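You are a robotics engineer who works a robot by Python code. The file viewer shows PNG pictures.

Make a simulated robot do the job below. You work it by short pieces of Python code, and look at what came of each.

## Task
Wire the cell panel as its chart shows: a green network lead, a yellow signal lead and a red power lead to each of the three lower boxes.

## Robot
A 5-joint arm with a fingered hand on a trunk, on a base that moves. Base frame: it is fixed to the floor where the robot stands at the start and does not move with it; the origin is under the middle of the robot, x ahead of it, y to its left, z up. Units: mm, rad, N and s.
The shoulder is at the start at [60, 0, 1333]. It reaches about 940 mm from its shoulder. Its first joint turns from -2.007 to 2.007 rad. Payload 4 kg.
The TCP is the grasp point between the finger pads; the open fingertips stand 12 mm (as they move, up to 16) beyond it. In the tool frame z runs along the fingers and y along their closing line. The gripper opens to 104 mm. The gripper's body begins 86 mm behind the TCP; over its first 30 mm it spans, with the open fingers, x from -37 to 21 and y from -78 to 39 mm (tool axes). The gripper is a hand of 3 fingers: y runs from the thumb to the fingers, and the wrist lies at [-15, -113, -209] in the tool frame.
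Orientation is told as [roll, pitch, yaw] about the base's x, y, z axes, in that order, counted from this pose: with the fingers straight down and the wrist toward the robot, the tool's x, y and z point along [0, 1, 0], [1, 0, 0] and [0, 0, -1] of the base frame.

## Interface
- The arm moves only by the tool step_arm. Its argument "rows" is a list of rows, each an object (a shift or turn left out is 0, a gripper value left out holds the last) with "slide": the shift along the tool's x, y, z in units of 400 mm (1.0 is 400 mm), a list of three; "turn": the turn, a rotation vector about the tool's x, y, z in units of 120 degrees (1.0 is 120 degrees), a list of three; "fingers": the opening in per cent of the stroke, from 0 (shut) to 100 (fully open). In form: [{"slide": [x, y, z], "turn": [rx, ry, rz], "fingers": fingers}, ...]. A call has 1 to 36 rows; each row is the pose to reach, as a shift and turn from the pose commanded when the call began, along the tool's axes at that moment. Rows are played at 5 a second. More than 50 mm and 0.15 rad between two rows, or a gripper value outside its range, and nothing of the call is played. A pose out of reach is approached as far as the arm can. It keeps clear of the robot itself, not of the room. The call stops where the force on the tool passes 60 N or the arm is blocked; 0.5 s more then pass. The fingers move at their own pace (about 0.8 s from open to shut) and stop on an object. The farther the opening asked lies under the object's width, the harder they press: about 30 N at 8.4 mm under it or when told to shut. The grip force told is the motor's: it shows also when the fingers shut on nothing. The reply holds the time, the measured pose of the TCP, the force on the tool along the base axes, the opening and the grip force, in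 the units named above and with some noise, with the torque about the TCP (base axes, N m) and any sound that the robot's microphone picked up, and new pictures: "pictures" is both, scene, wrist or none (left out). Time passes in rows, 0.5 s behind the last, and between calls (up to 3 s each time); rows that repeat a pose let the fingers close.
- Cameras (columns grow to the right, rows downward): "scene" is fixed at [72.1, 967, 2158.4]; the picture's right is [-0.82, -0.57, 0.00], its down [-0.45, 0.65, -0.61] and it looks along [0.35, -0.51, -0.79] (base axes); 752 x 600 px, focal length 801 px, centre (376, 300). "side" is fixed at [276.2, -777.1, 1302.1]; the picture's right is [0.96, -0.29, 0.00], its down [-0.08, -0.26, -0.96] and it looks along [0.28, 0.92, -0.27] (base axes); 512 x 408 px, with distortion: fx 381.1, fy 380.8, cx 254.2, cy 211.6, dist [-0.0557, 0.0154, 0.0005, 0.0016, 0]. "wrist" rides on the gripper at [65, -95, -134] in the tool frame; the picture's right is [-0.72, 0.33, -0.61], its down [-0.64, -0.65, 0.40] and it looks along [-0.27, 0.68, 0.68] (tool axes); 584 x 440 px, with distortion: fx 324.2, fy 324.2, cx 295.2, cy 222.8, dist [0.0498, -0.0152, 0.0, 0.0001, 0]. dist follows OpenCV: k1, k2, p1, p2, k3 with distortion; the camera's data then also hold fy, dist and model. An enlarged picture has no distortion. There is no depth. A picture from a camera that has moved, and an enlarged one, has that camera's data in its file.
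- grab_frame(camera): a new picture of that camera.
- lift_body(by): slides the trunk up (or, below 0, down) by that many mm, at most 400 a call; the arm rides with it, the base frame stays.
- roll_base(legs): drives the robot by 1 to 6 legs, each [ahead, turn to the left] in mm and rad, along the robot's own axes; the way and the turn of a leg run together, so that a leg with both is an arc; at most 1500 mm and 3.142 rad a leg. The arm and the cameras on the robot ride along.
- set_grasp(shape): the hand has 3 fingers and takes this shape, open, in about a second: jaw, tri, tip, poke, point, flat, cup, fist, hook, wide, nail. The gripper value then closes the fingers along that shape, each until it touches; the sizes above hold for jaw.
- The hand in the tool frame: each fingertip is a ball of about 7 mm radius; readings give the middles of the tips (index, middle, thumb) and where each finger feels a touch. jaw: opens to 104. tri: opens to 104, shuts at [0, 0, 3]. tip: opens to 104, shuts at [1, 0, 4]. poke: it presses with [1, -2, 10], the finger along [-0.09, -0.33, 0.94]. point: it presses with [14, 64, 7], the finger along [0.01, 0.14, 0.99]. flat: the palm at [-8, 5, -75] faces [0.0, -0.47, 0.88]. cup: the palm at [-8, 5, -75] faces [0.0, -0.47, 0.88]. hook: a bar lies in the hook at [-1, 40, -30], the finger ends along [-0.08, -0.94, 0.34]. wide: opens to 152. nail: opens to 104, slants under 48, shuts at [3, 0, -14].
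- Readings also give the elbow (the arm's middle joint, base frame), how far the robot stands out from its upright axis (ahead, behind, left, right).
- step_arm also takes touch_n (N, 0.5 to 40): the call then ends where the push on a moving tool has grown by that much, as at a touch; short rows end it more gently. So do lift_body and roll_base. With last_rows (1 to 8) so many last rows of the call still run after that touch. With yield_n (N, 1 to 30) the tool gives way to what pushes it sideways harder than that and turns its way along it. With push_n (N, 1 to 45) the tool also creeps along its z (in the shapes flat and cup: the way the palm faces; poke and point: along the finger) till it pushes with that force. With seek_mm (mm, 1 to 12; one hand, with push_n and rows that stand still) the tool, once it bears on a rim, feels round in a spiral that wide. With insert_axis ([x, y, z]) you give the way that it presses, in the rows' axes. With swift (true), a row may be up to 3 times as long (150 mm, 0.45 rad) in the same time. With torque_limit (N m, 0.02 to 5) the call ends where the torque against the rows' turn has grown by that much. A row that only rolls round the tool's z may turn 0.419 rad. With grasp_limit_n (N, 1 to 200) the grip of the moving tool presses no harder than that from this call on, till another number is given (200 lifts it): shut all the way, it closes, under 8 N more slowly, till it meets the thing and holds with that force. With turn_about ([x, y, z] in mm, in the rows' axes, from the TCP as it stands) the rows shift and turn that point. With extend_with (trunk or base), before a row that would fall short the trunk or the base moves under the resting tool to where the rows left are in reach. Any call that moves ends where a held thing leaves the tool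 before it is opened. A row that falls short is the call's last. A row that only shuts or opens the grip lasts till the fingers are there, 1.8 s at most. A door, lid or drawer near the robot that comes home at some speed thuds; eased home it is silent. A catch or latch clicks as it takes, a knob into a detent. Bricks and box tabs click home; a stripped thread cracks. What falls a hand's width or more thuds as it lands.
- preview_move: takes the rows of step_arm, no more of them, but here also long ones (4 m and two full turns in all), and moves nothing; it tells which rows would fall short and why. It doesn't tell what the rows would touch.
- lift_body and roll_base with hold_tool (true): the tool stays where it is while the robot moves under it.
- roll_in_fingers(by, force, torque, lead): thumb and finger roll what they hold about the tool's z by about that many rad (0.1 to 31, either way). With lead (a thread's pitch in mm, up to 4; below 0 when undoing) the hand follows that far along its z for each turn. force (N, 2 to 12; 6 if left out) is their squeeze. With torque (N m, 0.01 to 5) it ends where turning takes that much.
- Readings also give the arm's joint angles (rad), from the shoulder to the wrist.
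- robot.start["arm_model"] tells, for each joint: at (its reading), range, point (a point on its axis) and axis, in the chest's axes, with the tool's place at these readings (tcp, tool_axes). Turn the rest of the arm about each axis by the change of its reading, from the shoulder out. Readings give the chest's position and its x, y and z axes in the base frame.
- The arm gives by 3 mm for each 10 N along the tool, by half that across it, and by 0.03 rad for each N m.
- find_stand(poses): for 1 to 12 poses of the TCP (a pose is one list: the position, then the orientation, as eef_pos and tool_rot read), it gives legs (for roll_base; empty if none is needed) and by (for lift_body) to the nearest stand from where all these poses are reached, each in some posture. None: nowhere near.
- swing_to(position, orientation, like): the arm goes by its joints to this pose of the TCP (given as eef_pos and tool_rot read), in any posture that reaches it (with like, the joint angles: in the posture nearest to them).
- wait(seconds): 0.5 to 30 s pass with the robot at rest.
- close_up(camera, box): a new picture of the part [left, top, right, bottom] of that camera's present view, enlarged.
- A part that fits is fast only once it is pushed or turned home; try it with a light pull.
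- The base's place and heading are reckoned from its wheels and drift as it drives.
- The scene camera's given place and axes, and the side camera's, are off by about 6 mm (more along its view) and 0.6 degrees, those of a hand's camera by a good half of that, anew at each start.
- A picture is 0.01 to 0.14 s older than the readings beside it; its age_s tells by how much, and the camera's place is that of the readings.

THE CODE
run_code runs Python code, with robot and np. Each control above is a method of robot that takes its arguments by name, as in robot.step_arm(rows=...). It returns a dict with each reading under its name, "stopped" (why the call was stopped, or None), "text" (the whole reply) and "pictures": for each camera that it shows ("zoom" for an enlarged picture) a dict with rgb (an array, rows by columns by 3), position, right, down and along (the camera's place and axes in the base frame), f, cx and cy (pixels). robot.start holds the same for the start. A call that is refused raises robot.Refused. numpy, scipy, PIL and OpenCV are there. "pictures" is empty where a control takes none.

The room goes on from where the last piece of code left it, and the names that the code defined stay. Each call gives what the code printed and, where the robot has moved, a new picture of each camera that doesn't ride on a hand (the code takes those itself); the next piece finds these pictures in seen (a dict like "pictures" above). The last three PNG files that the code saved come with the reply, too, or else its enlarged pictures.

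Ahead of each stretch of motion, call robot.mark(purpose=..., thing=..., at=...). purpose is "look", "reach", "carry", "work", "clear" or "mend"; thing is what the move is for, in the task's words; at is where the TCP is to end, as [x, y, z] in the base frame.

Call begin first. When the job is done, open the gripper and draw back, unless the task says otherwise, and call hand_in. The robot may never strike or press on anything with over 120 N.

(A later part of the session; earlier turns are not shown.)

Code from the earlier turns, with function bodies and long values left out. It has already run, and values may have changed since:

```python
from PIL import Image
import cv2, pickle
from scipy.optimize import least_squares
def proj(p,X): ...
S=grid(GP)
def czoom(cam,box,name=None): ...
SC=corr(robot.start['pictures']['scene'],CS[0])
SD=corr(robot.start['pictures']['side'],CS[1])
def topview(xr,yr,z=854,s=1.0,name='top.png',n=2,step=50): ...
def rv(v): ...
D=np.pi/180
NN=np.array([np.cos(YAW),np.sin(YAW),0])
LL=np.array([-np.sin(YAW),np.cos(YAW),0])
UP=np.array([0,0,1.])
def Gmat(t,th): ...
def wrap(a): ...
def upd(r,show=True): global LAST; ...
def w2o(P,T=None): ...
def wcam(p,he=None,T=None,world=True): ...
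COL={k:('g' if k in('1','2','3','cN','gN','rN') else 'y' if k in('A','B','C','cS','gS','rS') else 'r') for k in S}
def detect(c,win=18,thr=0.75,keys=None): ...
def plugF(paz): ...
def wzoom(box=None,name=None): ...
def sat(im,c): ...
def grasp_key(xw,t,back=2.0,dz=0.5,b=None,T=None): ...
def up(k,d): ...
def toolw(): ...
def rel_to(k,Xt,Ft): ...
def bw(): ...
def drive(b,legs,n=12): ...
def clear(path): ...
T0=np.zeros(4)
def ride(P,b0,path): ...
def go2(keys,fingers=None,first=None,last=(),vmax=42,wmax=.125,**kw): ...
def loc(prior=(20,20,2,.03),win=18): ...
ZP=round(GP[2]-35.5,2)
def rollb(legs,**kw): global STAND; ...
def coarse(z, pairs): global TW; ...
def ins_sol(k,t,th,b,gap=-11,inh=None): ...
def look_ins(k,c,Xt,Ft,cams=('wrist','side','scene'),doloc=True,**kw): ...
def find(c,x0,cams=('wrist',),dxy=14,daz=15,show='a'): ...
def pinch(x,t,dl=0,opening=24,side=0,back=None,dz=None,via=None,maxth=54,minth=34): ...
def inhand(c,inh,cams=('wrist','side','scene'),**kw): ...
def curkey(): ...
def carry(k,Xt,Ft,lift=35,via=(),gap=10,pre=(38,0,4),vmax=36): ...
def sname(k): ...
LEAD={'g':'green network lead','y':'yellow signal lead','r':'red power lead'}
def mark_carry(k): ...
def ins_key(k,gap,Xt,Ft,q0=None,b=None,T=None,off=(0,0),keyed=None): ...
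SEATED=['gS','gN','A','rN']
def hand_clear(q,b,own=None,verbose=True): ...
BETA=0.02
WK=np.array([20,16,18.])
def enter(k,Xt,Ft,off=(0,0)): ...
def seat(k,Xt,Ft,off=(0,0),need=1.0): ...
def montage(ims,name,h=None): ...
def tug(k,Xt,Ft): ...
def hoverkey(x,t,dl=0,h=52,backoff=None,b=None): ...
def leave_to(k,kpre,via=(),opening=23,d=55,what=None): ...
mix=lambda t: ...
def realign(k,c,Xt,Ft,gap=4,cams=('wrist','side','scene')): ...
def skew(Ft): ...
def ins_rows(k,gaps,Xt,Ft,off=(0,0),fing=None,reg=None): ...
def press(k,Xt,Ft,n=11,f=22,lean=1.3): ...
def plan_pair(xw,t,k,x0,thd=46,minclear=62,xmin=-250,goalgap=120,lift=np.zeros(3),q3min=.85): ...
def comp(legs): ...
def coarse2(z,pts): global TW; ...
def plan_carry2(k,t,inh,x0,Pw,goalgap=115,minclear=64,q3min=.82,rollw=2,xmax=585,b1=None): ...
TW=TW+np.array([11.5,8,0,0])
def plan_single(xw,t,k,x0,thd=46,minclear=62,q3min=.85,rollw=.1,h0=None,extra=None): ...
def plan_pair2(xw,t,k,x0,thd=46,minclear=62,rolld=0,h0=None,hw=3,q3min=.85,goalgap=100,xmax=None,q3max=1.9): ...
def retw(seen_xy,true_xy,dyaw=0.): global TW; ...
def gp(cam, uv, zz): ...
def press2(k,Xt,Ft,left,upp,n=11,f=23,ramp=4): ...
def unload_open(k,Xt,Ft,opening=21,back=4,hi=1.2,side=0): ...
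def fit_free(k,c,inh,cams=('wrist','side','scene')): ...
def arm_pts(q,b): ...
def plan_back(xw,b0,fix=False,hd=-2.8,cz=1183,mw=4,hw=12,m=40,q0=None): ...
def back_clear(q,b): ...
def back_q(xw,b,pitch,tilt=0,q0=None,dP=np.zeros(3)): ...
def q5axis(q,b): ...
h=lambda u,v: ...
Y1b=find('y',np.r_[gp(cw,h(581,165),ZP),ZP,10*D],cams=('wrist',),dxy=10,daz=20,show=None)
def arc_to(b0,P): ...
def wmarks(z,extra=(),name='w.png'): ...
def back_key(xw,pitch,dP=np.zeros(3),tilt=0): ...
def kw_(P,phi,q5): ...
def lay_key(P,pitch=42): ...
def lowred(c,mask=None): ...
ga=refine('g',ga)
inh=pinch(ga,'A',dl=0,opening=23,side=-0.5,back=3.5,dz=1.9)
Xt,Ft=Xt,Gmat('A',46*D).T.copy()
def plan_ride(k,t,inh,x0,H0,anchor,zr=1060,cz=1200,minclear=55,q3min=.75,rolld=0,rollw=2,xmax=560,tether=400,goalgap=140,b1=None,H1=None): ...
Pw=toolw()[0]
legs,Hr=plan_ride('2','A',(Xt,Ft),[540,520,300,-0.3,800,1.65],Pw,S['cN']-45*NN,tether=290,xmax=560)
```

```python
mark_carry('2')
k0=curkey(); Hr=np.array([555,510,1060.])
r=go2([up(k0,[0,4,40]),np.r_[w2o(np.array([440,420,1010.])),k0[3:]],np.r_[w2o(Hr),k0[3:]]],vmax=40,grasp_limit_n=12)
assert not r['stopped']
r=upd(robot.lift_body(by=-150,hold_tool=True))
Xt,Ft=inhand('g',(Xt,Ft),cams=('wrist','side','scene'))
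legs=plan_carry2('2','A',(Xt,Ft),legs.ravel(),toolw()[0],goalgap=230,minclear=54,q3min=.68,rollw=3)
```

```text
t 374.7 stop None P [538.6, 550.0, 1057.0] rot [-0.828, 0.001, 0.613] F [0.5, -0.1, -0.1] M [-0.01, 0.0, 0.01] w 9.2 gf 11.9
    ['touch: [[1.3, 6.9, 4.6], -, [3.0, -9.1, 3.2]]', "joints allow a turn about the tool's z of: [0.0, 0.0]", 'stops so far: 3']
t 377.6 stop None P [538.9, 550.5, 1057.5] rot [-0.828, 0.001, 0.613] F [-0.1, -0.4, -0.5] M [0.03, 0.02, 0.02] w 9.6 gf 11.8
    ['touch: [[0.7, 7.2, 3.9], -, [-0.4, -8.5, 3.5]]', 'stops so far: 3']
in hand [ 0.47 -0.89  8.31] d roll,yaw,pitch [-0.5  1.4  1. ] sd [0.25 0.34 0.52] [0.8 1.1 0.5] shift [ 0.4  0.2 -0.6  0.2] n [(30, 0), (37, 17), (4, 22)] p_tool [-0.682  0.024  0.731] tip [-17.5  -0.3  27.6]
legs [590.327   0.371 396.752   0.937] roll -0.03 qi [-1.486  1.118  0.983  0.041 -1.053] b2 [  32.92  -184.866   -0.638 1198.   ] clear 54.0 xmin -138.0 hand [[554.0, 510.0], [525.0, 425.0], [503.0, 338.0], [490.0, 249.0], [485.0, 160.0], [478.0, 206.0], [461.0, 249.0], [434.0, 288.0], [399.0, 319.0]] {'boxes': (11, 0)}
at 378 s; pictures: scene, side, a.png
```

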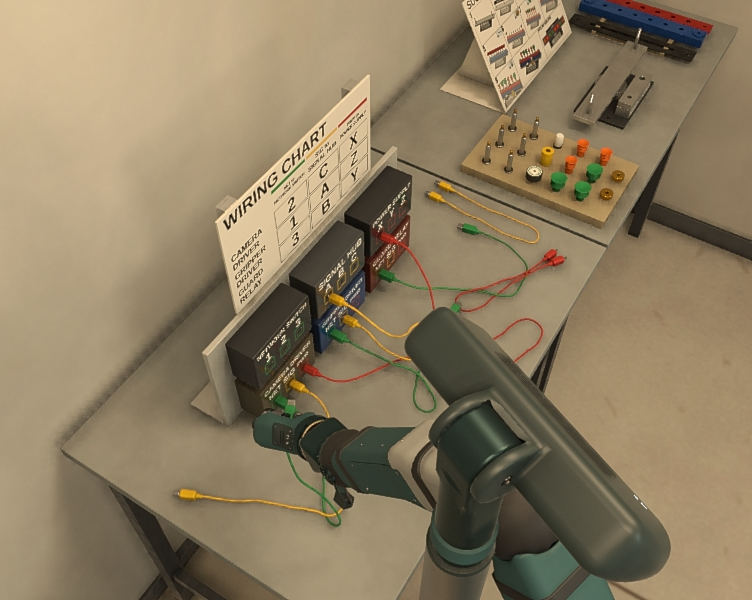

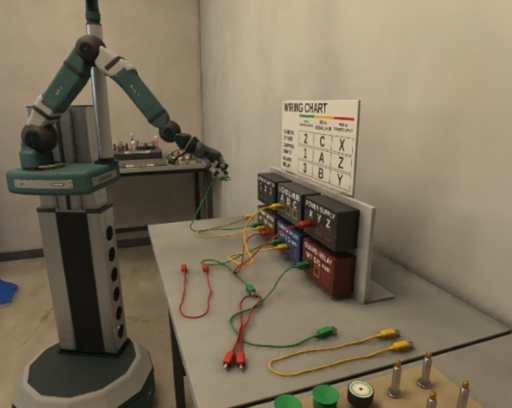

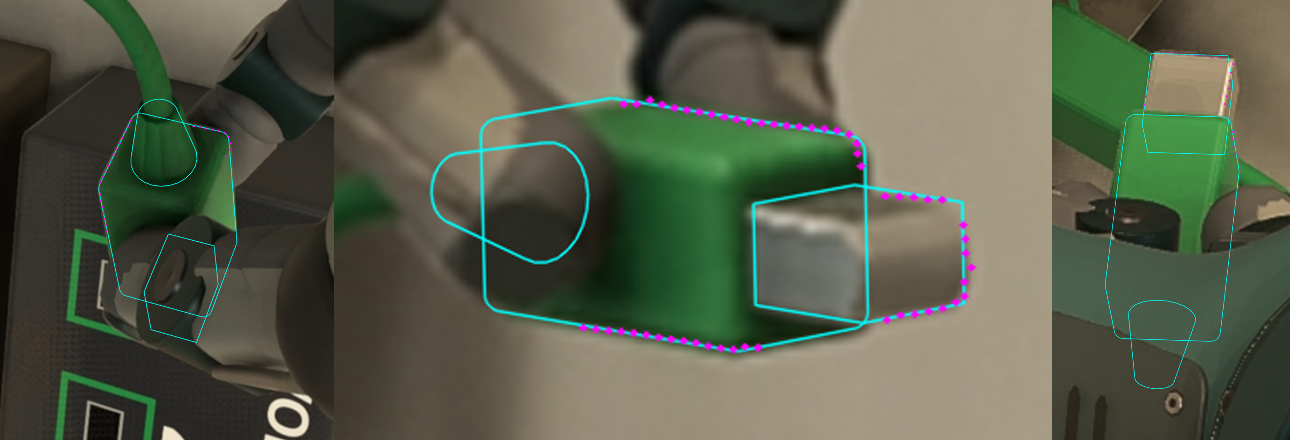

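```python
print(BETA,WK)
def neutral(t,Ft,yy=0.0):
    th=np.arctan2(Ft[2,0],abs(Ft[0,0])); F=Gmat(t,th).T.copy(); return rv(F[:,2]*(yy if t=='A' else -yy))@F
def legs_for(k,t,inh,x0,Pw,anchor,minclear=54,q3min=.7,rolld=0,rollw=3,tether=290,xmax=565,wp=1.):
    b1=bw()
    def ev(x):
        p2=drive(b1,x.reshape(-1,2),8); ki,qi,e2,ro=ins_sol(k,t,None,p2[-1],inh=inh); return p2,qi,ro,ride(Pw,b1,p2),e2
    def f(x):
        p2,qi,ro,hp,e=ev(x); l=x.reshape(-1,2); Lh=np.linalg.norm(np.diff(hp,axis=0),axis=1).sum()+np.linalg.norm(hp[-1,:2]-(S[k]-100*NN)[:2])
        return np.r_[(ro/D-rolld)*rollw,max(0,minclear-clear(p2[1:]))/1.5,max(0,q3min-qi[2])*30,max(0,qi[2]-2.0)*20,max(0,abs(qi[0])-1.8)*50,wp*np.sqrt(Lh/100),max(0,hp[1:,0].max()-xmax)/10,0 if anchor is None else max(0,np.linalg.norm(hp-anchor,axis=1).max()-tether)/10,e,np.sqrt(abs(l[:,0]).sum()/400+abs(l[:,1]).sum()),max(0,-270-p2[:,0].min())/30]
    x=least_squares(f,np.array(x0,float),x_scale=[100,.2]*(len(x0)//2),diff_step=1e-3,max_nfev=60).x; p2,qi,ro,hp,e=ev(x)
    print('legs',x,'roll',round(ro/D,2),'qi',qi,'b2',p2[-1],'clear',clear(p2).round(),'xmin',p2[:,0].min().round(),'\nhand',hp[::2,:2].round(0).tolist(),hand_clear(qi,p2[-1]))
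    return x.reshape(-1,2)
Fn=neutral('A',Ft,0.008); print(Fn[:,0])
legs=legs_for('2','A',(Xt,Fn),[217,-.133,825,1.418],toolw()[0],S['cN']-45*NN)
r=rollb(legs.tolist()); print(toolw()[0])
z=wzoom(); wmarks(z,[Y1b])
```

```text
0.02 [20. 16. 18.]
[-0.682  0.008  0.731]
legs [189.615  -0.12  838.178   1.352] roll -0.01 qi [-1.574  1.195  0.826  0.126 -1.059] b2 [  31.473 -201.562   -0.715 1198.   ] clear 54.0 xmin -182.0 
hand [[554.0, 510.0], [529.0, 449.0], [502.0, 388.0], [473.0, 329.0], [443.0, 270.0], [442.0, 272.0], [440.0, 273.0], [437.0, 273.0], [435.0, 272.0]] {'boxes': (11, 0)}
t 383.9 stop None P [451.2, 271.1, 1057.1] rot [-0.829, 0.002, 1.835] F [-0.7, -0.4, 0.3] M [0.01, -0.02, -0.05] w 9.6 gf 12.2
    ['touch: [[0.3, 7.7, 3.7], -, [0.1, -9.3, 2.7]]', 'stops so far: 3', 'cut short: leg 2']
planned [  31.473 -201.562   -0.715 1198.   ] got [  38.413 -232.54    -0.725 1198.5  ] err [  6.94  -30.978  -0.01    0.5  ]
[ 446.788  237.472 1057.432]
at 384 s; pictures: scene, side, w.png
```

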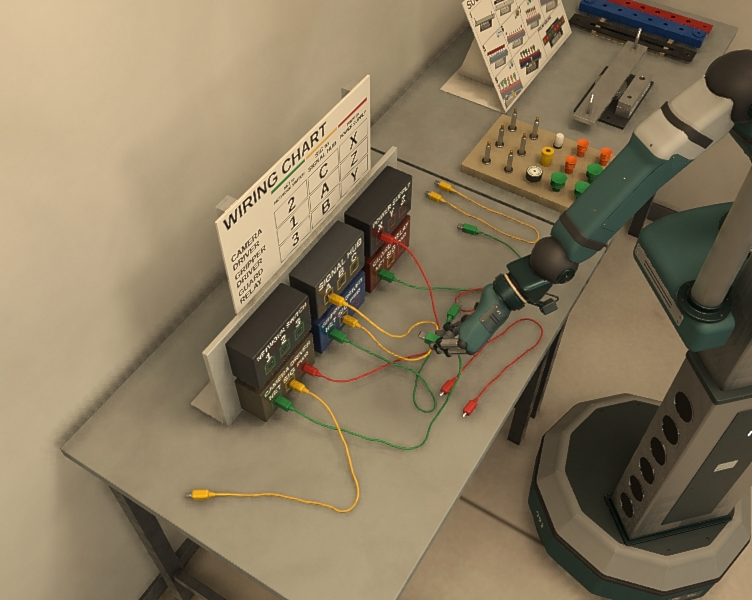

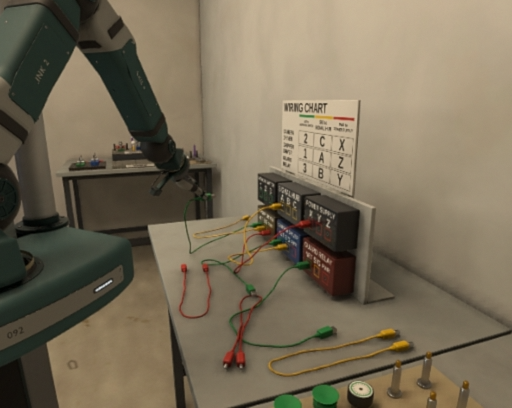

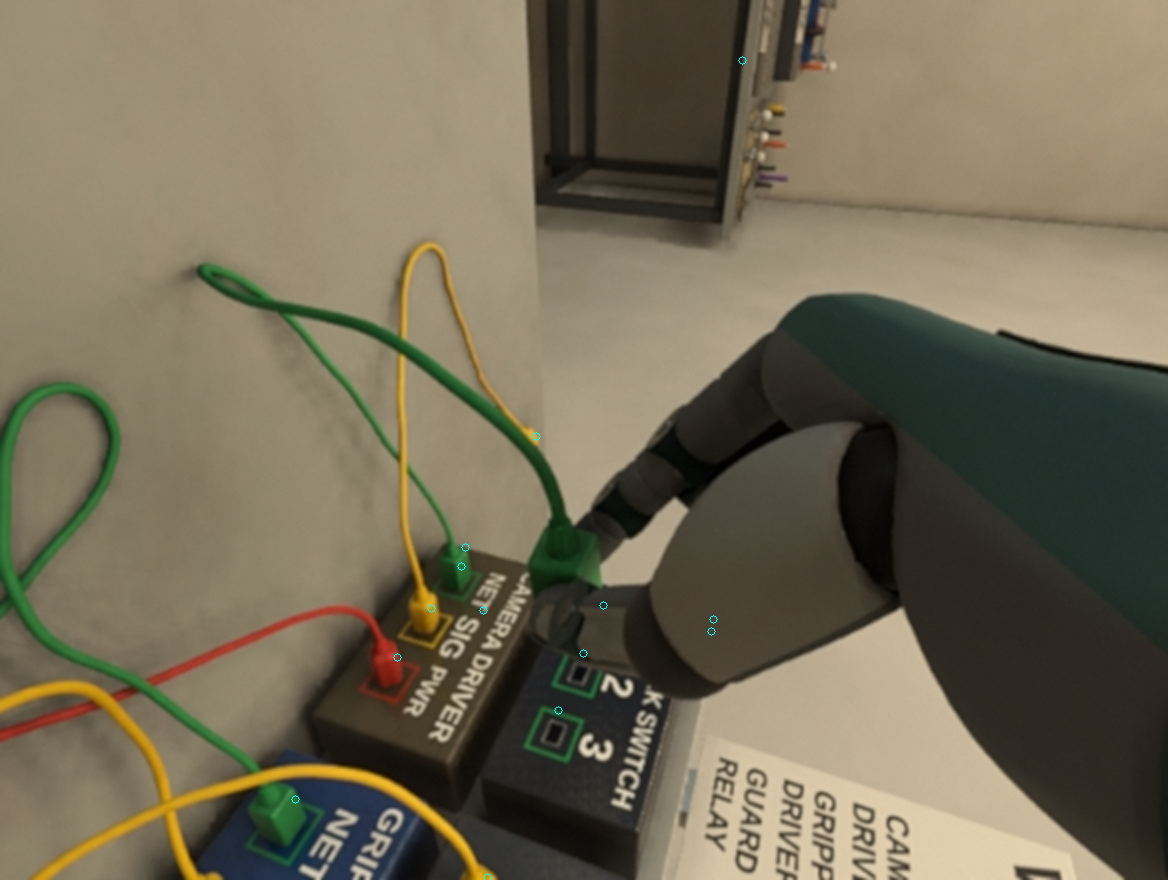

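```python
coarse(z,{'2':h(579,672),'3':h(553,735),'cN':h(458,581),'cS':h(424,627),'cP':h(389,678),'gN':h(283,827)})
loc(prior=(8,8,2,.02),win=10); print(bw(),clear(bw()[None]))
Xt,Ft=inhand('g',(Xt,Ft),cams=('wrist','side','scene'))
for F_ in (Ft,neutral('A',Ft,0.008)):
    for g in (10,-11):
        ki,qi,e,ro=ins_key('2',g,Xt,F_); print(g,qi,round(e,2),round(ro/D,1),hand_clear(qi,bw()))
```

```text
coarse [-8.683 13.768 -0.008] 1.3012315511312522
locate: shift [-2.342 -1.355 -0.808  0.   ] sockets [[], [], ['3'], ['3']] rms 0.08 T [-34.476  14.386  -0.476  -0.079]
[  24.494 -217.725   -0.733 1198.5  ] 60.408695452448285
in hand [-1.8  -0.32 11.17] d roll,yaw,pitch [ 1.2 -2.9 -1.1] sd [0.37 0.44 0.51] [1.  0.6 0.4] shift [ 0.8  0.3 -0.7 -0.4] n [(31, 0), (33, 13), (31, 25)] p_tool [-0.696 -0.026  0.717] tip [-20.2  -1.   30.1]
10 [-1.62   1.207  0.791  0.172 -1.061] 0.13 -0.2 {}
-11 [-1.602  1.295  0.62   0.255 -1.073] 0.33 -0.6 {'boxes': (14, 0)}
10 [-1.618  1.202  0.802  0.158 -1.031] 0.2 0.3 {}
-11 [-1.601  1.287  0.635  0.238 -1.043] 0.02 -0.0 {'boxes': (14, 0)}
at 384 s; pictures: a.png
```

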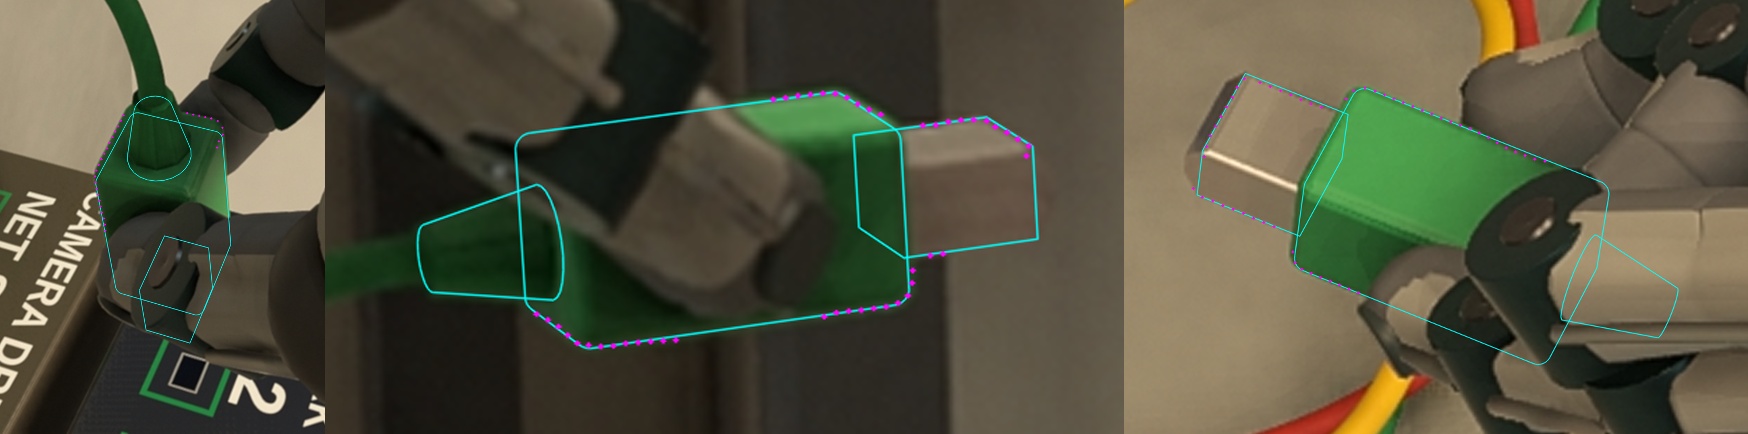

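```python
Xt=np.array([0.47,-0.89,8.31]); Ft=Fn.copy(); TW=TW+np.array([2.3,1.3,0,0])
r=carry('2',Xt,Ft,lift=0,gap=14,pre=(60,-6,16))
Xt,Ft=look_ins('2','g',Xt,Ft); print('skew',skew(Ft))
```

```text
q [-1.62   1.184  0.845  0.12  -1.04 ] e 0.34 0.08 roll 0.5
t 386.3 stop None P [624.7, 417.6, 1014.5] rot [-0.809, -0.009, 1.728] F [0.6, -0.4, -0.9] M [0.03, -0.02, -0.02] w 9.9 gf 12.3
    ['touch: [[1.0, 6.9, 3.9], -, [-0.9, -8.7, 3.0]]', "joints allow a turn about the tool's z of: [0.0, 0.0]", 'stops so far: 3']
too few sockets
in hand [ 0.3  -0.9   8.12] d roll,yaw,pitch [-1.3 -1.6 -0.6] sd [0.22 0.37 0.49] [0.9 1.  0.4] shift [-0.5 -0.9 -0.9  0.2] n [(33, 0), (30, 16), (16, 21)] p_tool [-0.69  -0.02   0.724] tip [-17.9  -1.4  27.2]
tip vs 2: depth -11.7 left -0.9 up 1.1 | yaw 0.6 pitch up -0.0 roll -0.8
skew 0.5195752065701599
at 386 s; pictures: scene, side, a.png
```

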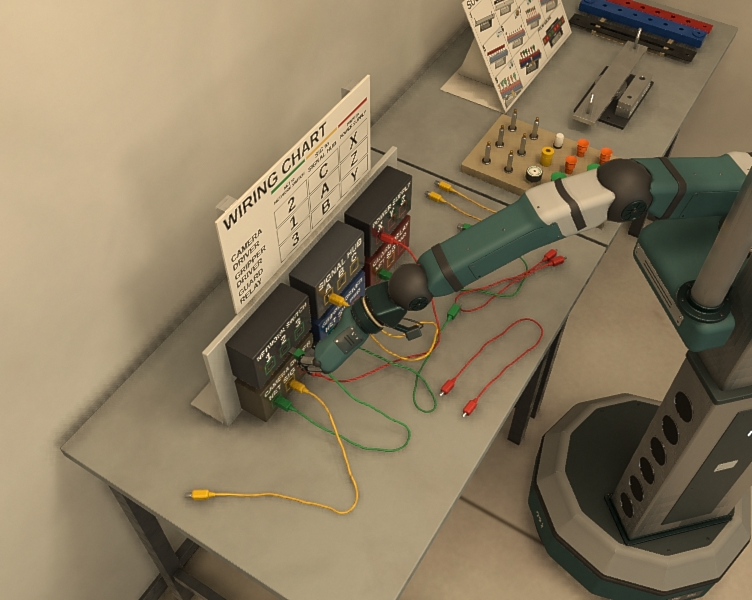

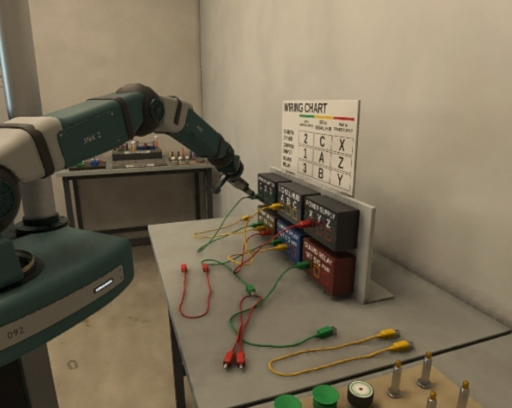

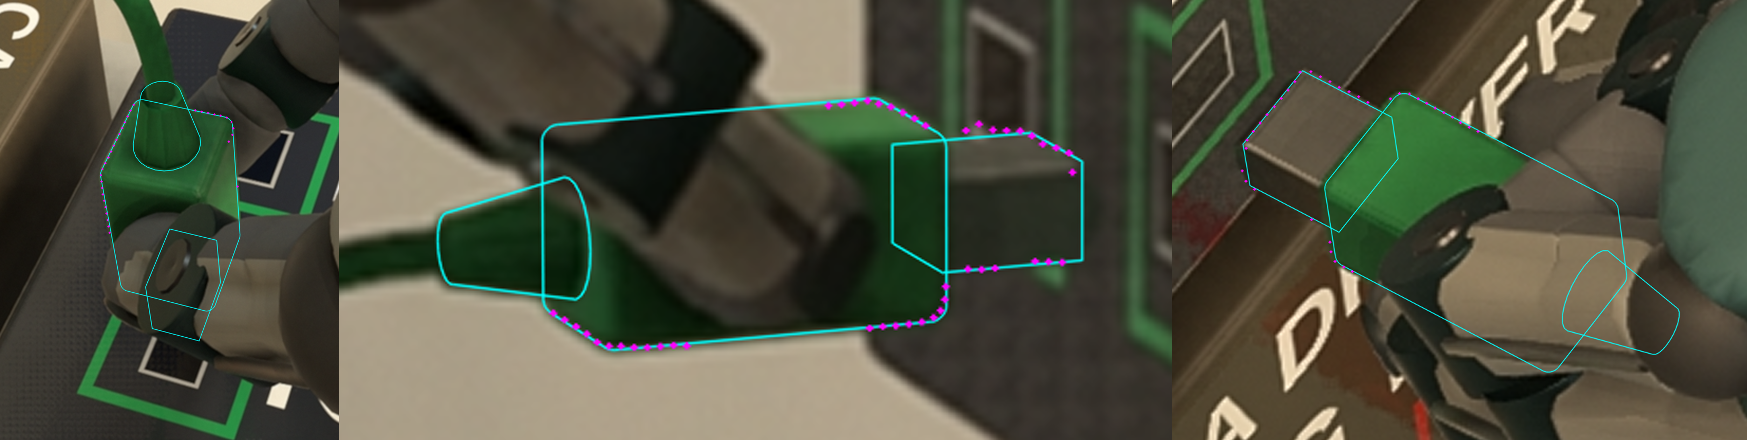

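```python
def sock_overlay(cam,ks,name='a',scale=2):
    im=cv2.resize(cam['rgb'],None,fx=scale,fy=scale,interpolation=cv2.INTER_CUBIC)
    for k in ks:
        for hw,hh in([(7,6),(15,15)]):
            P=np.array([S[k]+a*hw*LL+b*hh*UP for a,b in[(-1,-1),(1,-1),(1,1),(-1,1)]])
            cv2.polylines(im,[np.round(((proj(cam,P)+.5)*scale-.5)*16).astype(np.int32)],True,(255,0,255),1,cv2.LINE_AA,4)
    if name: Image.fromarray(im).save(name+'.png')
    return im
cw=wcam(wzoom([170,250,400,440])); sock_overlay(cw,['1','2','3'])
print(detect(cw,win=8,thr=.4))
```

```text
{'1': (array([340.342,  62.136]), 0.5340605974197388), '2': (array([292.945, 181.401]), 0.5937411189079285), '3': (array([229.28 , 341.075]), 0.9926638603210449), 'cN': (array([31.579, -8.82 ]), 0.4333876669406891)}
at 386 s; pictures: a.png
```

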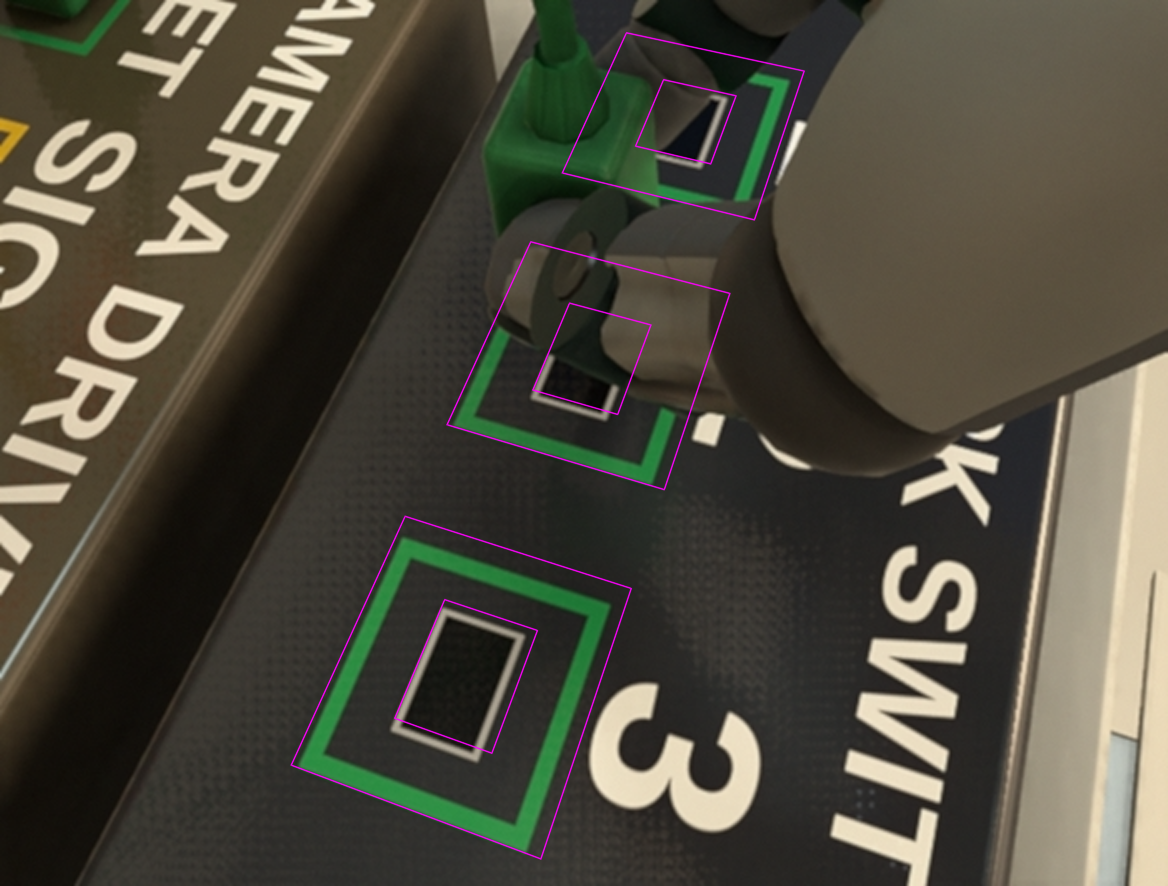

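```python
TW=TW+np.array([0.3,0.7,0.8,0])
def enter2(k,Xt,Ft):
    o=2.2 if COL[k]=='r' else 0
    d=-rel_to(k,Xt,Ft)[0]; gaps=[g-o for g in(12,8.5,5.5,3.5,2.5) if g-o<d-1.5]
    if gaps: r=upd(robot.step_arm(rows=ins_rows(k,gaps,Xt,Ft),touch_n=3.5),False)
    d=-rel_to(k,Xt,Ft)[0]; gaps=[g-o for g in(1.5,0,-1.5,-3,-4.5,-5.5) if g-o<d-.5]
    r=upd(robot.step_arm(rows=ins_rows(k,gaps,Xt,Ft,reg=40),touch_n=3.5),False)
    print('enter: stop',bool(r['stopped']),'F',r['force'],'gf',r['grasp_force'],[l for l in r['text'].split('\n') if l.startswith(('heard','out of'))]); return rel_to(k,Xt,Ft)-[o,0,0]
def seat2(k,Xt,Ft,need=1.0,lean=1.8,f=23):
    robot.mark(purpose='work',thing=f'press the plug of the {LEAD[COL[k]]} home in the {sname(k)} and check it with a light pull',at=[float(v) for v in w2o(S[k]-18*NN)])
    v=enter2(k,Xt,Ft)
    if v[0]<need: print('NOT ENTERED'); return False
    Pw,Rw=toolw(); p=Rw@Ft[:,0]; y=Rw[:,1]; y=y-NN*(y@NN)
    lat=(p-NN*(p@NN)-BETA*y)*26*.75-lean*y-0.8*(v[1]*LL+v[2]*UP); print('lateral',(lat@LL).round(1),lat[2].round(1))
    snap,v=press2(k,Xt,Ft,lat@LL,lat[2],f=f,ramp=2,n=10)
    if not snap: print('NO SNAP'); return False
    f,v=tug(k,Xt,Ft); SEATED.append(k); return f
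res=seat2('2',Xt,Ft); print(res,SEATED)
```

```text
tip vs 2: depth -11.4 left -0.2 up 1.9 | yaw 0.6 pitch up -0.0 roll -0.8
tip vs 2: depth -4.2 left 0.2 up -1.0 | yaw 0.4 pitch up 0.6 roll -0.7
enter: stop True F [0.0, 0.2, 0.5] gf 12.1 []
tip vs 2: depth 2.6 left 0.6 up -1.4 | yaw 0.2 pitch up 0.8 roll -0.9
lateral -2.6 1.3
press: stop None gf 30.1 w 8.7 ['heard: snap']
wrench at socket: F [-22.2  -0.3   0.3] M [-0.052 -0.015  0.116]
tip vs 2: depth 13.4 left -0.5 up 1.4 | yaw -0.2 pitch up 0.8 roll -1.2
tug: pull 4.3 F [4.1, 1.5, -1.2] stop None ['mean force: [4.02, 2.47, -1.51]']
tip vs 2: depth 11.7 left 0.9 up 0.7 | yaw -0.1 pitch up 0.7 roll -1.0
4.2566097830604 ['gS', 'gN', 'A', 'rN', 'cP', 'X', 'cN', 'cS', '2']
at 393 s; pictures: scene, side
```

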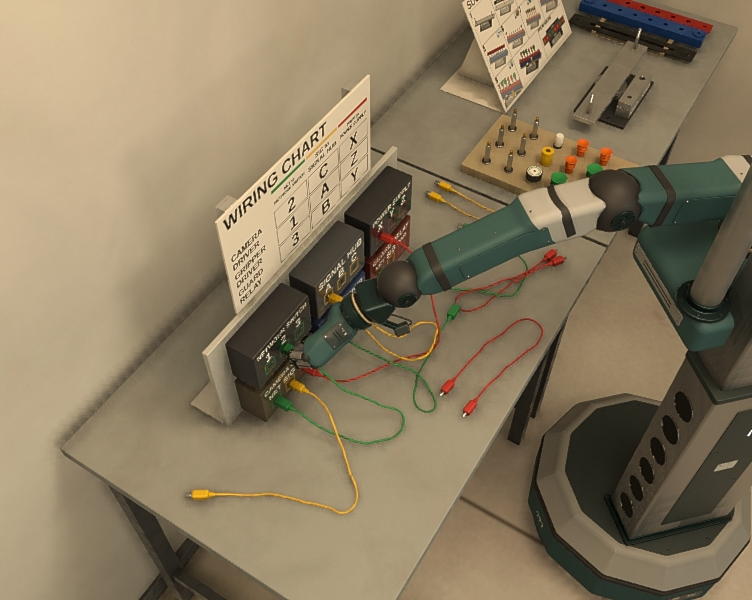

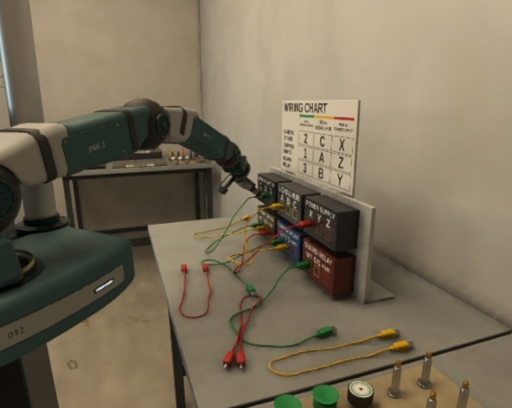

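```python
R3a=find('r',np.array([437,187,ZP,91*D]),cams=('scene','side'),dxy=14,daz=15,show='a')
R3b=find('r',np.array([377,195,ZP,91*D]),cams=('scene','side'),dxy=22,daz=15,show='b')
for x in(R3a,R3b):
    print(x/[1,1,1,D])
    for dl in(0,3,6,9):
        kg,th,e,qg=grasp_key(x+[0,0,0,dl*D],'B',dz=2); print('  ',dl,round(th/D,1),qg,round(e,2))
topview((300,750),(-300,500),s=1.6)
```

```text
r [432.104 205.879 858.626] az 85.4 med 0.15 rms 0.28 [71, 77]
   score 0.58 moved [-4.9 18.9]
r [374.137 221.215 858.621] az 87.3 med 0.13 rms 0.25 [72, 76]
   score 0.6 moved [-2.9 26.2]
[432.104 205.879 858.626  85.375]
   0 91.9 [-1.579  1.475  1.76  -1.69   1.591] 0.0
   3 62.5 [-1.573  1.162  1.989 -1.202  1.268] 0.0
   6 52.9 [-1.573  1.074  2.006 -1.007  1.144] 0.0
   9 46.0 [-1.574  1.02   2.002 -0.863  1.044] 0.0
[374.137 221.215 858.621  87.321]
   0 88.2 [-1.667  1.435  1.861 -1.699  1.551] 10.7
   3 88.2 [-1.672  1.435  1.86  -1.699  1.551] 1.4
   6 64.6 [-1.669  1.179  2.042 -1.301  1.293] 0.0
   9 54.3 [-1.668  1.078  2.07  -1.091  1.163] 0.0
at 393 s; pictures: a.png, b.png, top.png
```

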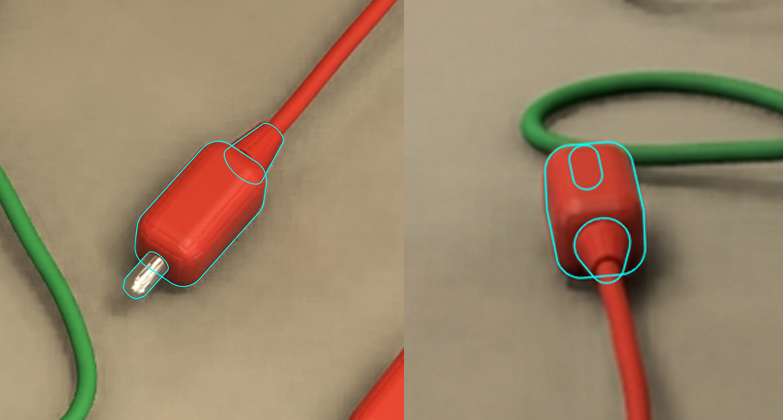

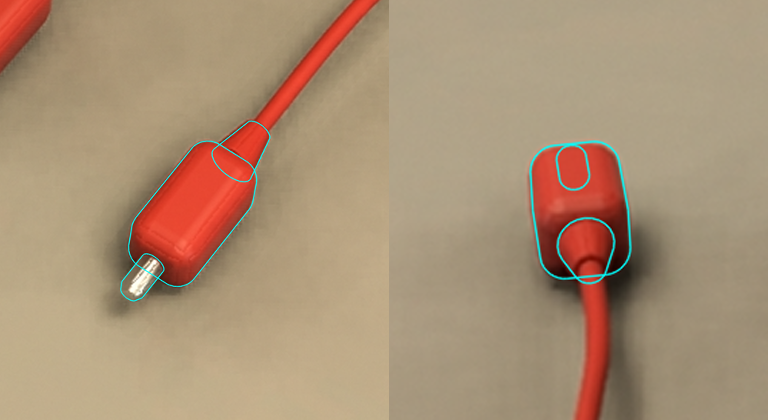

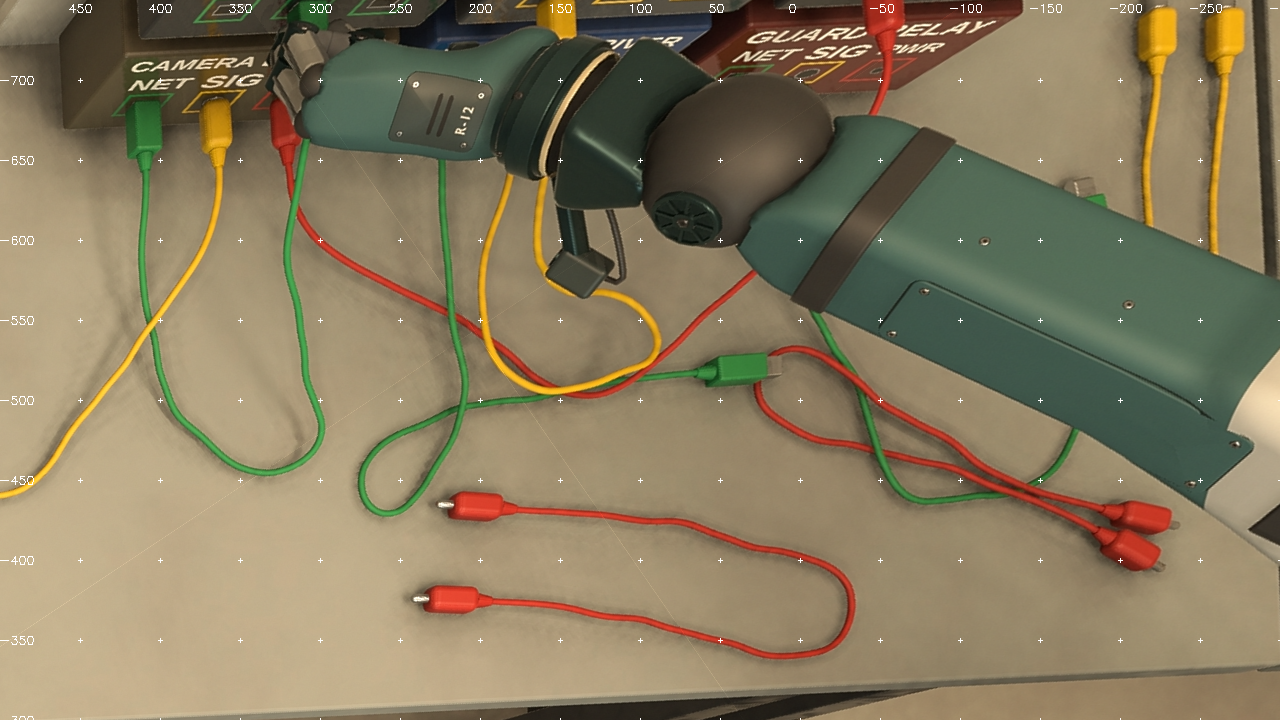

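```python
from scipy.interpolate import splprep,splev
from scipy.ndimage import distance_transform_edt,map_coordinates
def resamp(P,n):
    P=np.array(P,float); k=min(3,len(P)-1); tck,u=splprep(P.T,s=0,k=k); Q=np.array(splev(np.linspace(0,1,300),tck)).T
    s=np.r_[0,np.cumsum(np.linalg.norm(np.diff(Q,axis=0),axis=1))]; t=np.linspace(0,s[-1],n); return np.array([np.interp(t,s,Q[:,i]) for i in range(3)]).T
def views(box3=((440,700),(-120,460),(850,1020))):
    C=np.array([[x,y,z] for x in box3[0] for y in box3[1] for z in box3[2]],float); out=[]
    for nm,c,sz in(('scene',SC,(752,600)),('side',SD,(512,408))):
        uv=proj(c,C); a=uv.min(0); b=uv.max(0); m=(a+b)/2; hh=max((b-a)[1]/2,(b-a)[0]/2*sz[1]/sz[0]); hw=hh*sz[0]/sz[1]
        out.append(czoom(nm,np.clip([m[0]-hw,m[1]-hh,m[0]+hw,m[1]+hh],0,list(sz)*2)))
    return out
def trace(cams,c,P0,n=26,fix=(1,1)):
    P=resamp(P0,n); dts=[]
    for cm in cams:
        m=sat(cm['rgb'],c)>.45; dts.append(distance_transform_edt(~m)-distance_transform_edt(m).clip(0,3)+3)
    Pi=P.copy()
    for fs in(25,10,4):
        def f(x):
            Q=x.reshape(-1,3); Qd=np.r_[Q,(Q[1:]+Q[:-1])/2]; r=[]
            for cm,dt in zip(cams,dts):
                uv=proj(cm,Qd); d=map_coordinates(dt,[uv[:,1],uv[:,0]],order=1,mode='nearest'); r.append(fs*np.sqrt(np.log1p((d/fs)**2))/2)
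            L=np.linalg.norm(np.diff(Q,axis=0),axis=1)
            return np.r_[np.concatenate(r),(np.diff(Q,2,axis=0)/5).ravel(),np.diff(L)/1.,(Q[0]-Pi[0])*fix[0],(Q[-1]-Pi[-1])*fix[1],np.maximum(0,853-Q[:,2]),((Q-Pi)/60).ravel()]
        P=least_squares(f,P.ravel(),diff_step=None,x_scale=5,max_nfev=40).x.reshape(-1,3)
    return P
def show_tr(cams,Ps,name='a'):
    ims=[]
    for cm in cams:
        im=cm['rgb'].copy()
        for P in Ps:
            for uv in proj(cm,P): cv2.circle(im,(int(round(uv[0])),int(round(uv[1]))),2,(0,255,255),-1)
        ims.append(im)
    montage(ims,name,h=720)
ex=lambda k:S[k]-42*NN
cams=views(((480,690),(20,360),(850,1020)))
CAB={}
CAB['R1']=trace(cams,'r',[ex('X'),(605,66,992),(565,72,955),(530,95,900),(505,130,858),(520,180,854),(555,228,856),(590,300,872),ex('cP')])
CAB['Y2']=trace(cams,'y',[ex('A'),(585,243,985),(555,225,935),(555,170,890),(535,120,875),(495,150,885),(505,205,890),(570,212,893),ex('gS')])
show_tr(cams,list(CAB.values()))
for k,P in CAB.items(): print(k,np.linalg.norm(np.diff(P,axis=0),axis=1).sum().round(),P.round().astype(int).tolist())
```

```text
R1 491.0 [[641, 66, 1007], [622, 65, 1003], [604, 69, 992], [587, 73, 978], [571, 80, 964], [556, 86, 950], [544, 93, 934], [534, 100, 919], [523, 108, 907], [512, 115, 895], [507, 119, 880], [501, 128, 868], [501, 143, 861], [508, 156, 855], [518, 170, 854], [528, 185, 857], [537, 202, 859], [550, 216, 858], [561, 232, 854], [570, 250, 853], [571, 268, 864], [572, 285, 876], [577, 304, 885], [588, 322, 889], [606, 334, 893], [627, 340, 894]]
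Y2 485.0 [[631, 246, 1008], [611, 242, 1005], [593, 244, 995], [576, 241, 984], [562, 235, 970], [552, 225, 955], [548, 213, 939], [546, 199, 924], [547, 184, 911], [549, 168, 900], [551, 149, 896], [547, 132, 894], [535, 118, 893], [518, 117, 895], [506, 129, 896], [499, 146, 895], [494, 163, 894], [494, 181, 892], [502, 197, 889], [516, 209, 886], [534, 216, 885], [553, 218, 885], [573, 217, 887], [593, 213, 889], [613, 208, 892], [633, 203, 894]]
at 393 s; pictures: a.png
```

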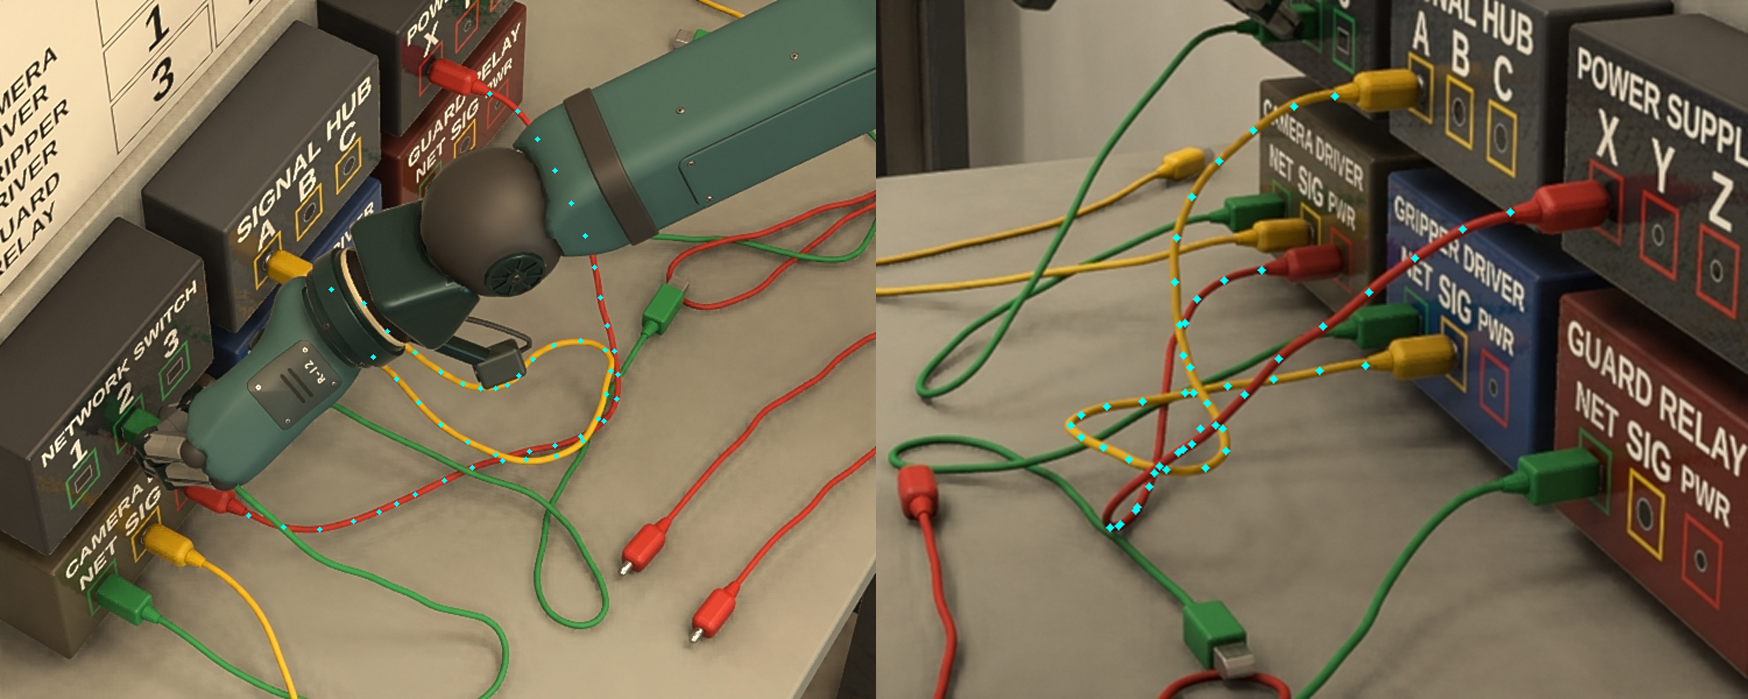

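```python
def cab_clear(q,b,op=0,keys=None,thr=20):
    P,R_,Pt,Rt=arm_pts(q,b); P=P.copy()
    if op: P[[0,1]]-=Rt[:,1]*op; P[[5,6]]+=Rt[:,1]*op
    out={}
    for k in(keys or CAB):
        C=resamp(CAB[k],90); d=np.linalg.norm(P[:,None]-C[None],axis=2)-R_[:,None]-2.2; i,j=np.unravel_index(d.argmin(),d.shape)
        if d.min()<thr: out[k]=(round(float(d.min())),int(i),C[j].round().astype(int).tolist())
    return out
G2a=find('g',np.array([518,40,ZP,-86*D]),cams=('scene','side'),dxy=8,daz=10,show=None); print(G2a/[1,1,1,D])
for al in(-39,-42,-45,-48,-51,-53,-55):
    sh=G2a[:2]-680*plugF(al*D)[:2]; hd=-2.0; b=np.r_[sh-60*plugF(hd)[:2],hd,1198]
    kg,th,e,qg=grasp_key(G2a,'A',back=3,dz=2,b=b,T=T0); print(al,b[:2].round(),clear(b[None]).round(),round(th/D),qg,cab_clear(qg,b,4))
print('gP')
for t in 'AB':
  for th in(46,55):
    for al in(-45,-30,-15,0,15,30,45):
        sh=S['gP'][:2]-720*plugF(al*D)[:2]; hd=al*D-1.3; b=np.r_[sh-60*plugF(hd)[:2],hd,1198]
        ki,qi,e2,ro=ins_sol('gP',t,th*D,b); print(t,th,al,round(ro/D),round(e2,1),qi[4].round(2),hand_clear(qi,b),cab_clear(qi,b))
```

```text
g [517.063  44.144 858.144] az -85.6 med 0.16 rms 0.53 [44, 53]
   score 0.69 moved [-0.9  4.1]
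[517.063  44.144 858.144 -85.589]
-39 [ 14. 527.] 50.0 42 [-1.355  1.064  1.613 -0.465 -0.974] {'R1': (-8, 14, [544, 92, 935]), 'Y2': (12, 9, [539, 121, 893])}
-42 [ 37. 554.] 22.0 47 [-1.307  1.079  1.643 -0.575 -1.058] {'R1': (-4, 14, [542, 94, 931]), 'Y2': (5, 9, [539, 121, 893])}
-45 [ 61. 580.] -5.0 54 [-1.259  1.106  1.671 -0.712 -1.153] {'R1': (-3, 15, [523, 108, 907]), 'Y2': (-4, 9, [543, 125, 893])}
-48 [ 87. 604.] -32.0 62 [-1.211  1.157  1.687 -0.894 -1.266] {'R1': (-3, 15, [516, 113, 900]), 'Y2': (-9, 9, [546, 129, 893])}
-51 [114. 627.] -60.0 77 [-1.164  1.274  1.657 -1.182 -1.435] {'R1': (2, 15, [509, 117, 886]), 'Y2': (-22, 16, [495, 159, 894])}
-53 [133. 642.] -80.0 92 [-1.135  1.418  1.554 -1.422 -1.587] {'R1': (-14, 15, [508, 156, 855]), 'Y2': (-5, 16, [493, 169, 893])}
-55 [152. 656.] -99.0 92 [-1.102  1.417  1.554 -1.422 -1.587] {'R1': (-11, 16, [505, 151, 857]), 'Y2': (-6, 16, [493, 169, 893])}
gP
A 46 -45 -160 18.5 -0.76 {'boxes': (-32, 16), 'plate': (-10, 9), 'gS': (1, 0), 'A': (-23, 16), '2': (24, 20)} {'Y2': (2, 17, [631, 246, 1008])}
A 46 -30 -72 0.0 -2.82 {'table': (11, 10), 'boxes': (8, 0), 'gS': (-8, 11), 'gN': (-5, 14), 'A': (11, 17)} {'Y2': (-30, 17, [570, 239, 978])}
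A 46 -15 -58 0.0 -2.46 {'table': (20, 6), 'boxes': (8, 0), 'gS': (-9, 11), 'gN': (-5, 14), 'A': (12, 17)} {'Y2': (-11, 16, [563, 235, 971])}
A 46 0 -47 0.0 -2.13 {'table': (24, 6), 'boxes': (8, 0), 'gS': (-9, 10), 'gN': (10, 14), 'A': (20, 16)} {'Y2': (-8, 8, [612, 208, 892])}
A 46 15 -37 0.0 -1.81 {'boxes': (8, 0), 'gS': (-10, 7), 'gN': (18, 10)} {'Y2': (-7, 7, [628, 205, 894])}
A 46 30 -24 0.0 -1.48 {'boxes': (8, 0), 'gS': (-3, 7), 'gN': (23, 10)} {'Y2': (0, 7, [633, 203, 894])}
A 46 45 -4 0.0 -1.11 {'boxes': (8, 0), 'gS': (2, 6), 'X': (25, 17)} {'R1': (10, 17, [585, 74, 976]), 'Y2': (13, 7, [633, 203, 894])}
A 55 -45 -162 17.2 -0.76 {'boxes': (-32, 16), 'plate': (-10, 9), 'gS': (5, 0), 'A': (-21, 16)} {'Y2': (1, 4, [631, 246, 1008])}
A 55 -30 -82 0.6 -3.0 {'table': (3, 10), 'boxes': (8, 0), 'gS': (-5, 12), 'gN': (6, 15)} {'R1': (15, 15, [558, 228, 855]), 'Y2': (-24, 17, [560, 233, 967])}
A 55 -15 -67 0.0 -2.65 {'table': (13, 7), 'boxes': (8, 0), 'gS': (-6, 11), 'gN': (4, 14)} {'Y2': (-17, 16, [551, 222, 950])}
A 55 0 -53 0.0 -2.28 {'table': (21, 7), 'boxes': (8, 0), 'gS': (-10, 10), 'gN': (7, 14)} {'Y2': (-7, 9, [586, 215, 888])}
A 55 15 -39 0.0 -1.93 {'boxes': (8, 0), 'gS': (-9, 10), 'gN': (18, 13)} {'Y2': (-5, 10, [633, 203, 894])}
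A 55 30 -23 0.0 -1.56 {'boxes': (8, 0), 'gS': (-5, 7), 'gN': (24, 10)} {'Y2': (-1, 7, [628, 205, 894])}
A 55 45 5 0.0 -1.11 {'boxes': (8, 0), 'gS': (4, 6)} {'R1': (-11, 17, [569, 80, 962]), 'Y2': (15, 7, [633, 203, 894])}
B 46 -45 -12 0.0 0.89 {'boxes': (9, 0), 'gS': (0, 1)} {'Y2': (-26, 17, [557, 231, 963])}
B 46 -30 17 0.0 1.34 {'boxes': (9, 0), 'gS': (11, 1)} {}
B 46 -15 33 0.0 1.7 {'boxes': (9, 0), 'gS': (16, 0)} {'R1': (8, 15, [561, 84, 955])}
B 46 0 44 0.0 2.04 {'table': (20, 10), 'boxes': (9, 0), 'gS': (18, 0), 'rN': (19, 9)} {'R1': (5, 15, [561, 84, 955])}
B 46 15 56 0.0 2.39 {'table': (13, 10), 'boxes': (9, 0), 'gS': (20, 0), 'rN': (9, 9)} {'R1': (-7, 16, [561, 84, 955])}
B 46 30 69 0.0 2.75 {'table': (7, 10), 'boxes': (9, 0), 'gS': (23, 0), 'rN': (8, 9), 'X': (20, 20)} {'R1': (-17, 16, [561, 84, 955])}
B 46 45 159 18.4 0.69 {'boxes': (-32, 16), 'plate': (-5, 14), 'X': (-31, 16)} {'R1': (-9, 17, [641, 66, 1007])}
B 55 -45 -39 0.5 0.7 {'table': (14, 19), 'boxes': (9, 0), 'gS': (-13, 2), 'gN': (-1, 4)} {'Y2': (-16, 16, [548, 212, 938])}
B 55 -30 15 0.0 1.4 {'boxes': (9, 0), 'gS': (8, 1)} {'Y2': (5, 17, [551, 222, 950])}
B 55 -15 35 0.0 1.81 {'table': (22, 10), 'boxes': (9, 0), 'gS': (16, 0)} {'R1': (9, 15, [551, 89, 944])}
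B 55 0 49 0.0 2.19 {'table': (13, 10), 'boxes': (9, 0), 'gS': (19, 0), 'rN': (21, 9)} {'R1': (6, 15, [547, 90, 939]), 'Y2': (17, 15, [546, 129, 893])}
B 55 15 64 0.0 2.57 {'table': (7, 10), 'boxes': (9, 0), 'gS': (22, 0), 'rN': (19, 9)} {'R1': (-8, 16, [551, 89, 944]), 'Y2': (13, 15, [543, 125, 893])}
B 55 30 80 0.0 2.97 {'table': (1, 10), 'boxes': (9, 0), 'X': (21, 20)} {'R1': (-17, 17, [554, 87, 948]), 'Y2': (10, 15, [543, 125, 893])}
B 55 45 160 17.1 0.69 {'boxes': (-32, 16), 'plate': (-5, 14), 'X': (-29, 16)} {'R1': (-6, 17, [641, 66, 1007])}
at 393 s; pictures: 1312_zoom.png, 1313_zoom.png
```

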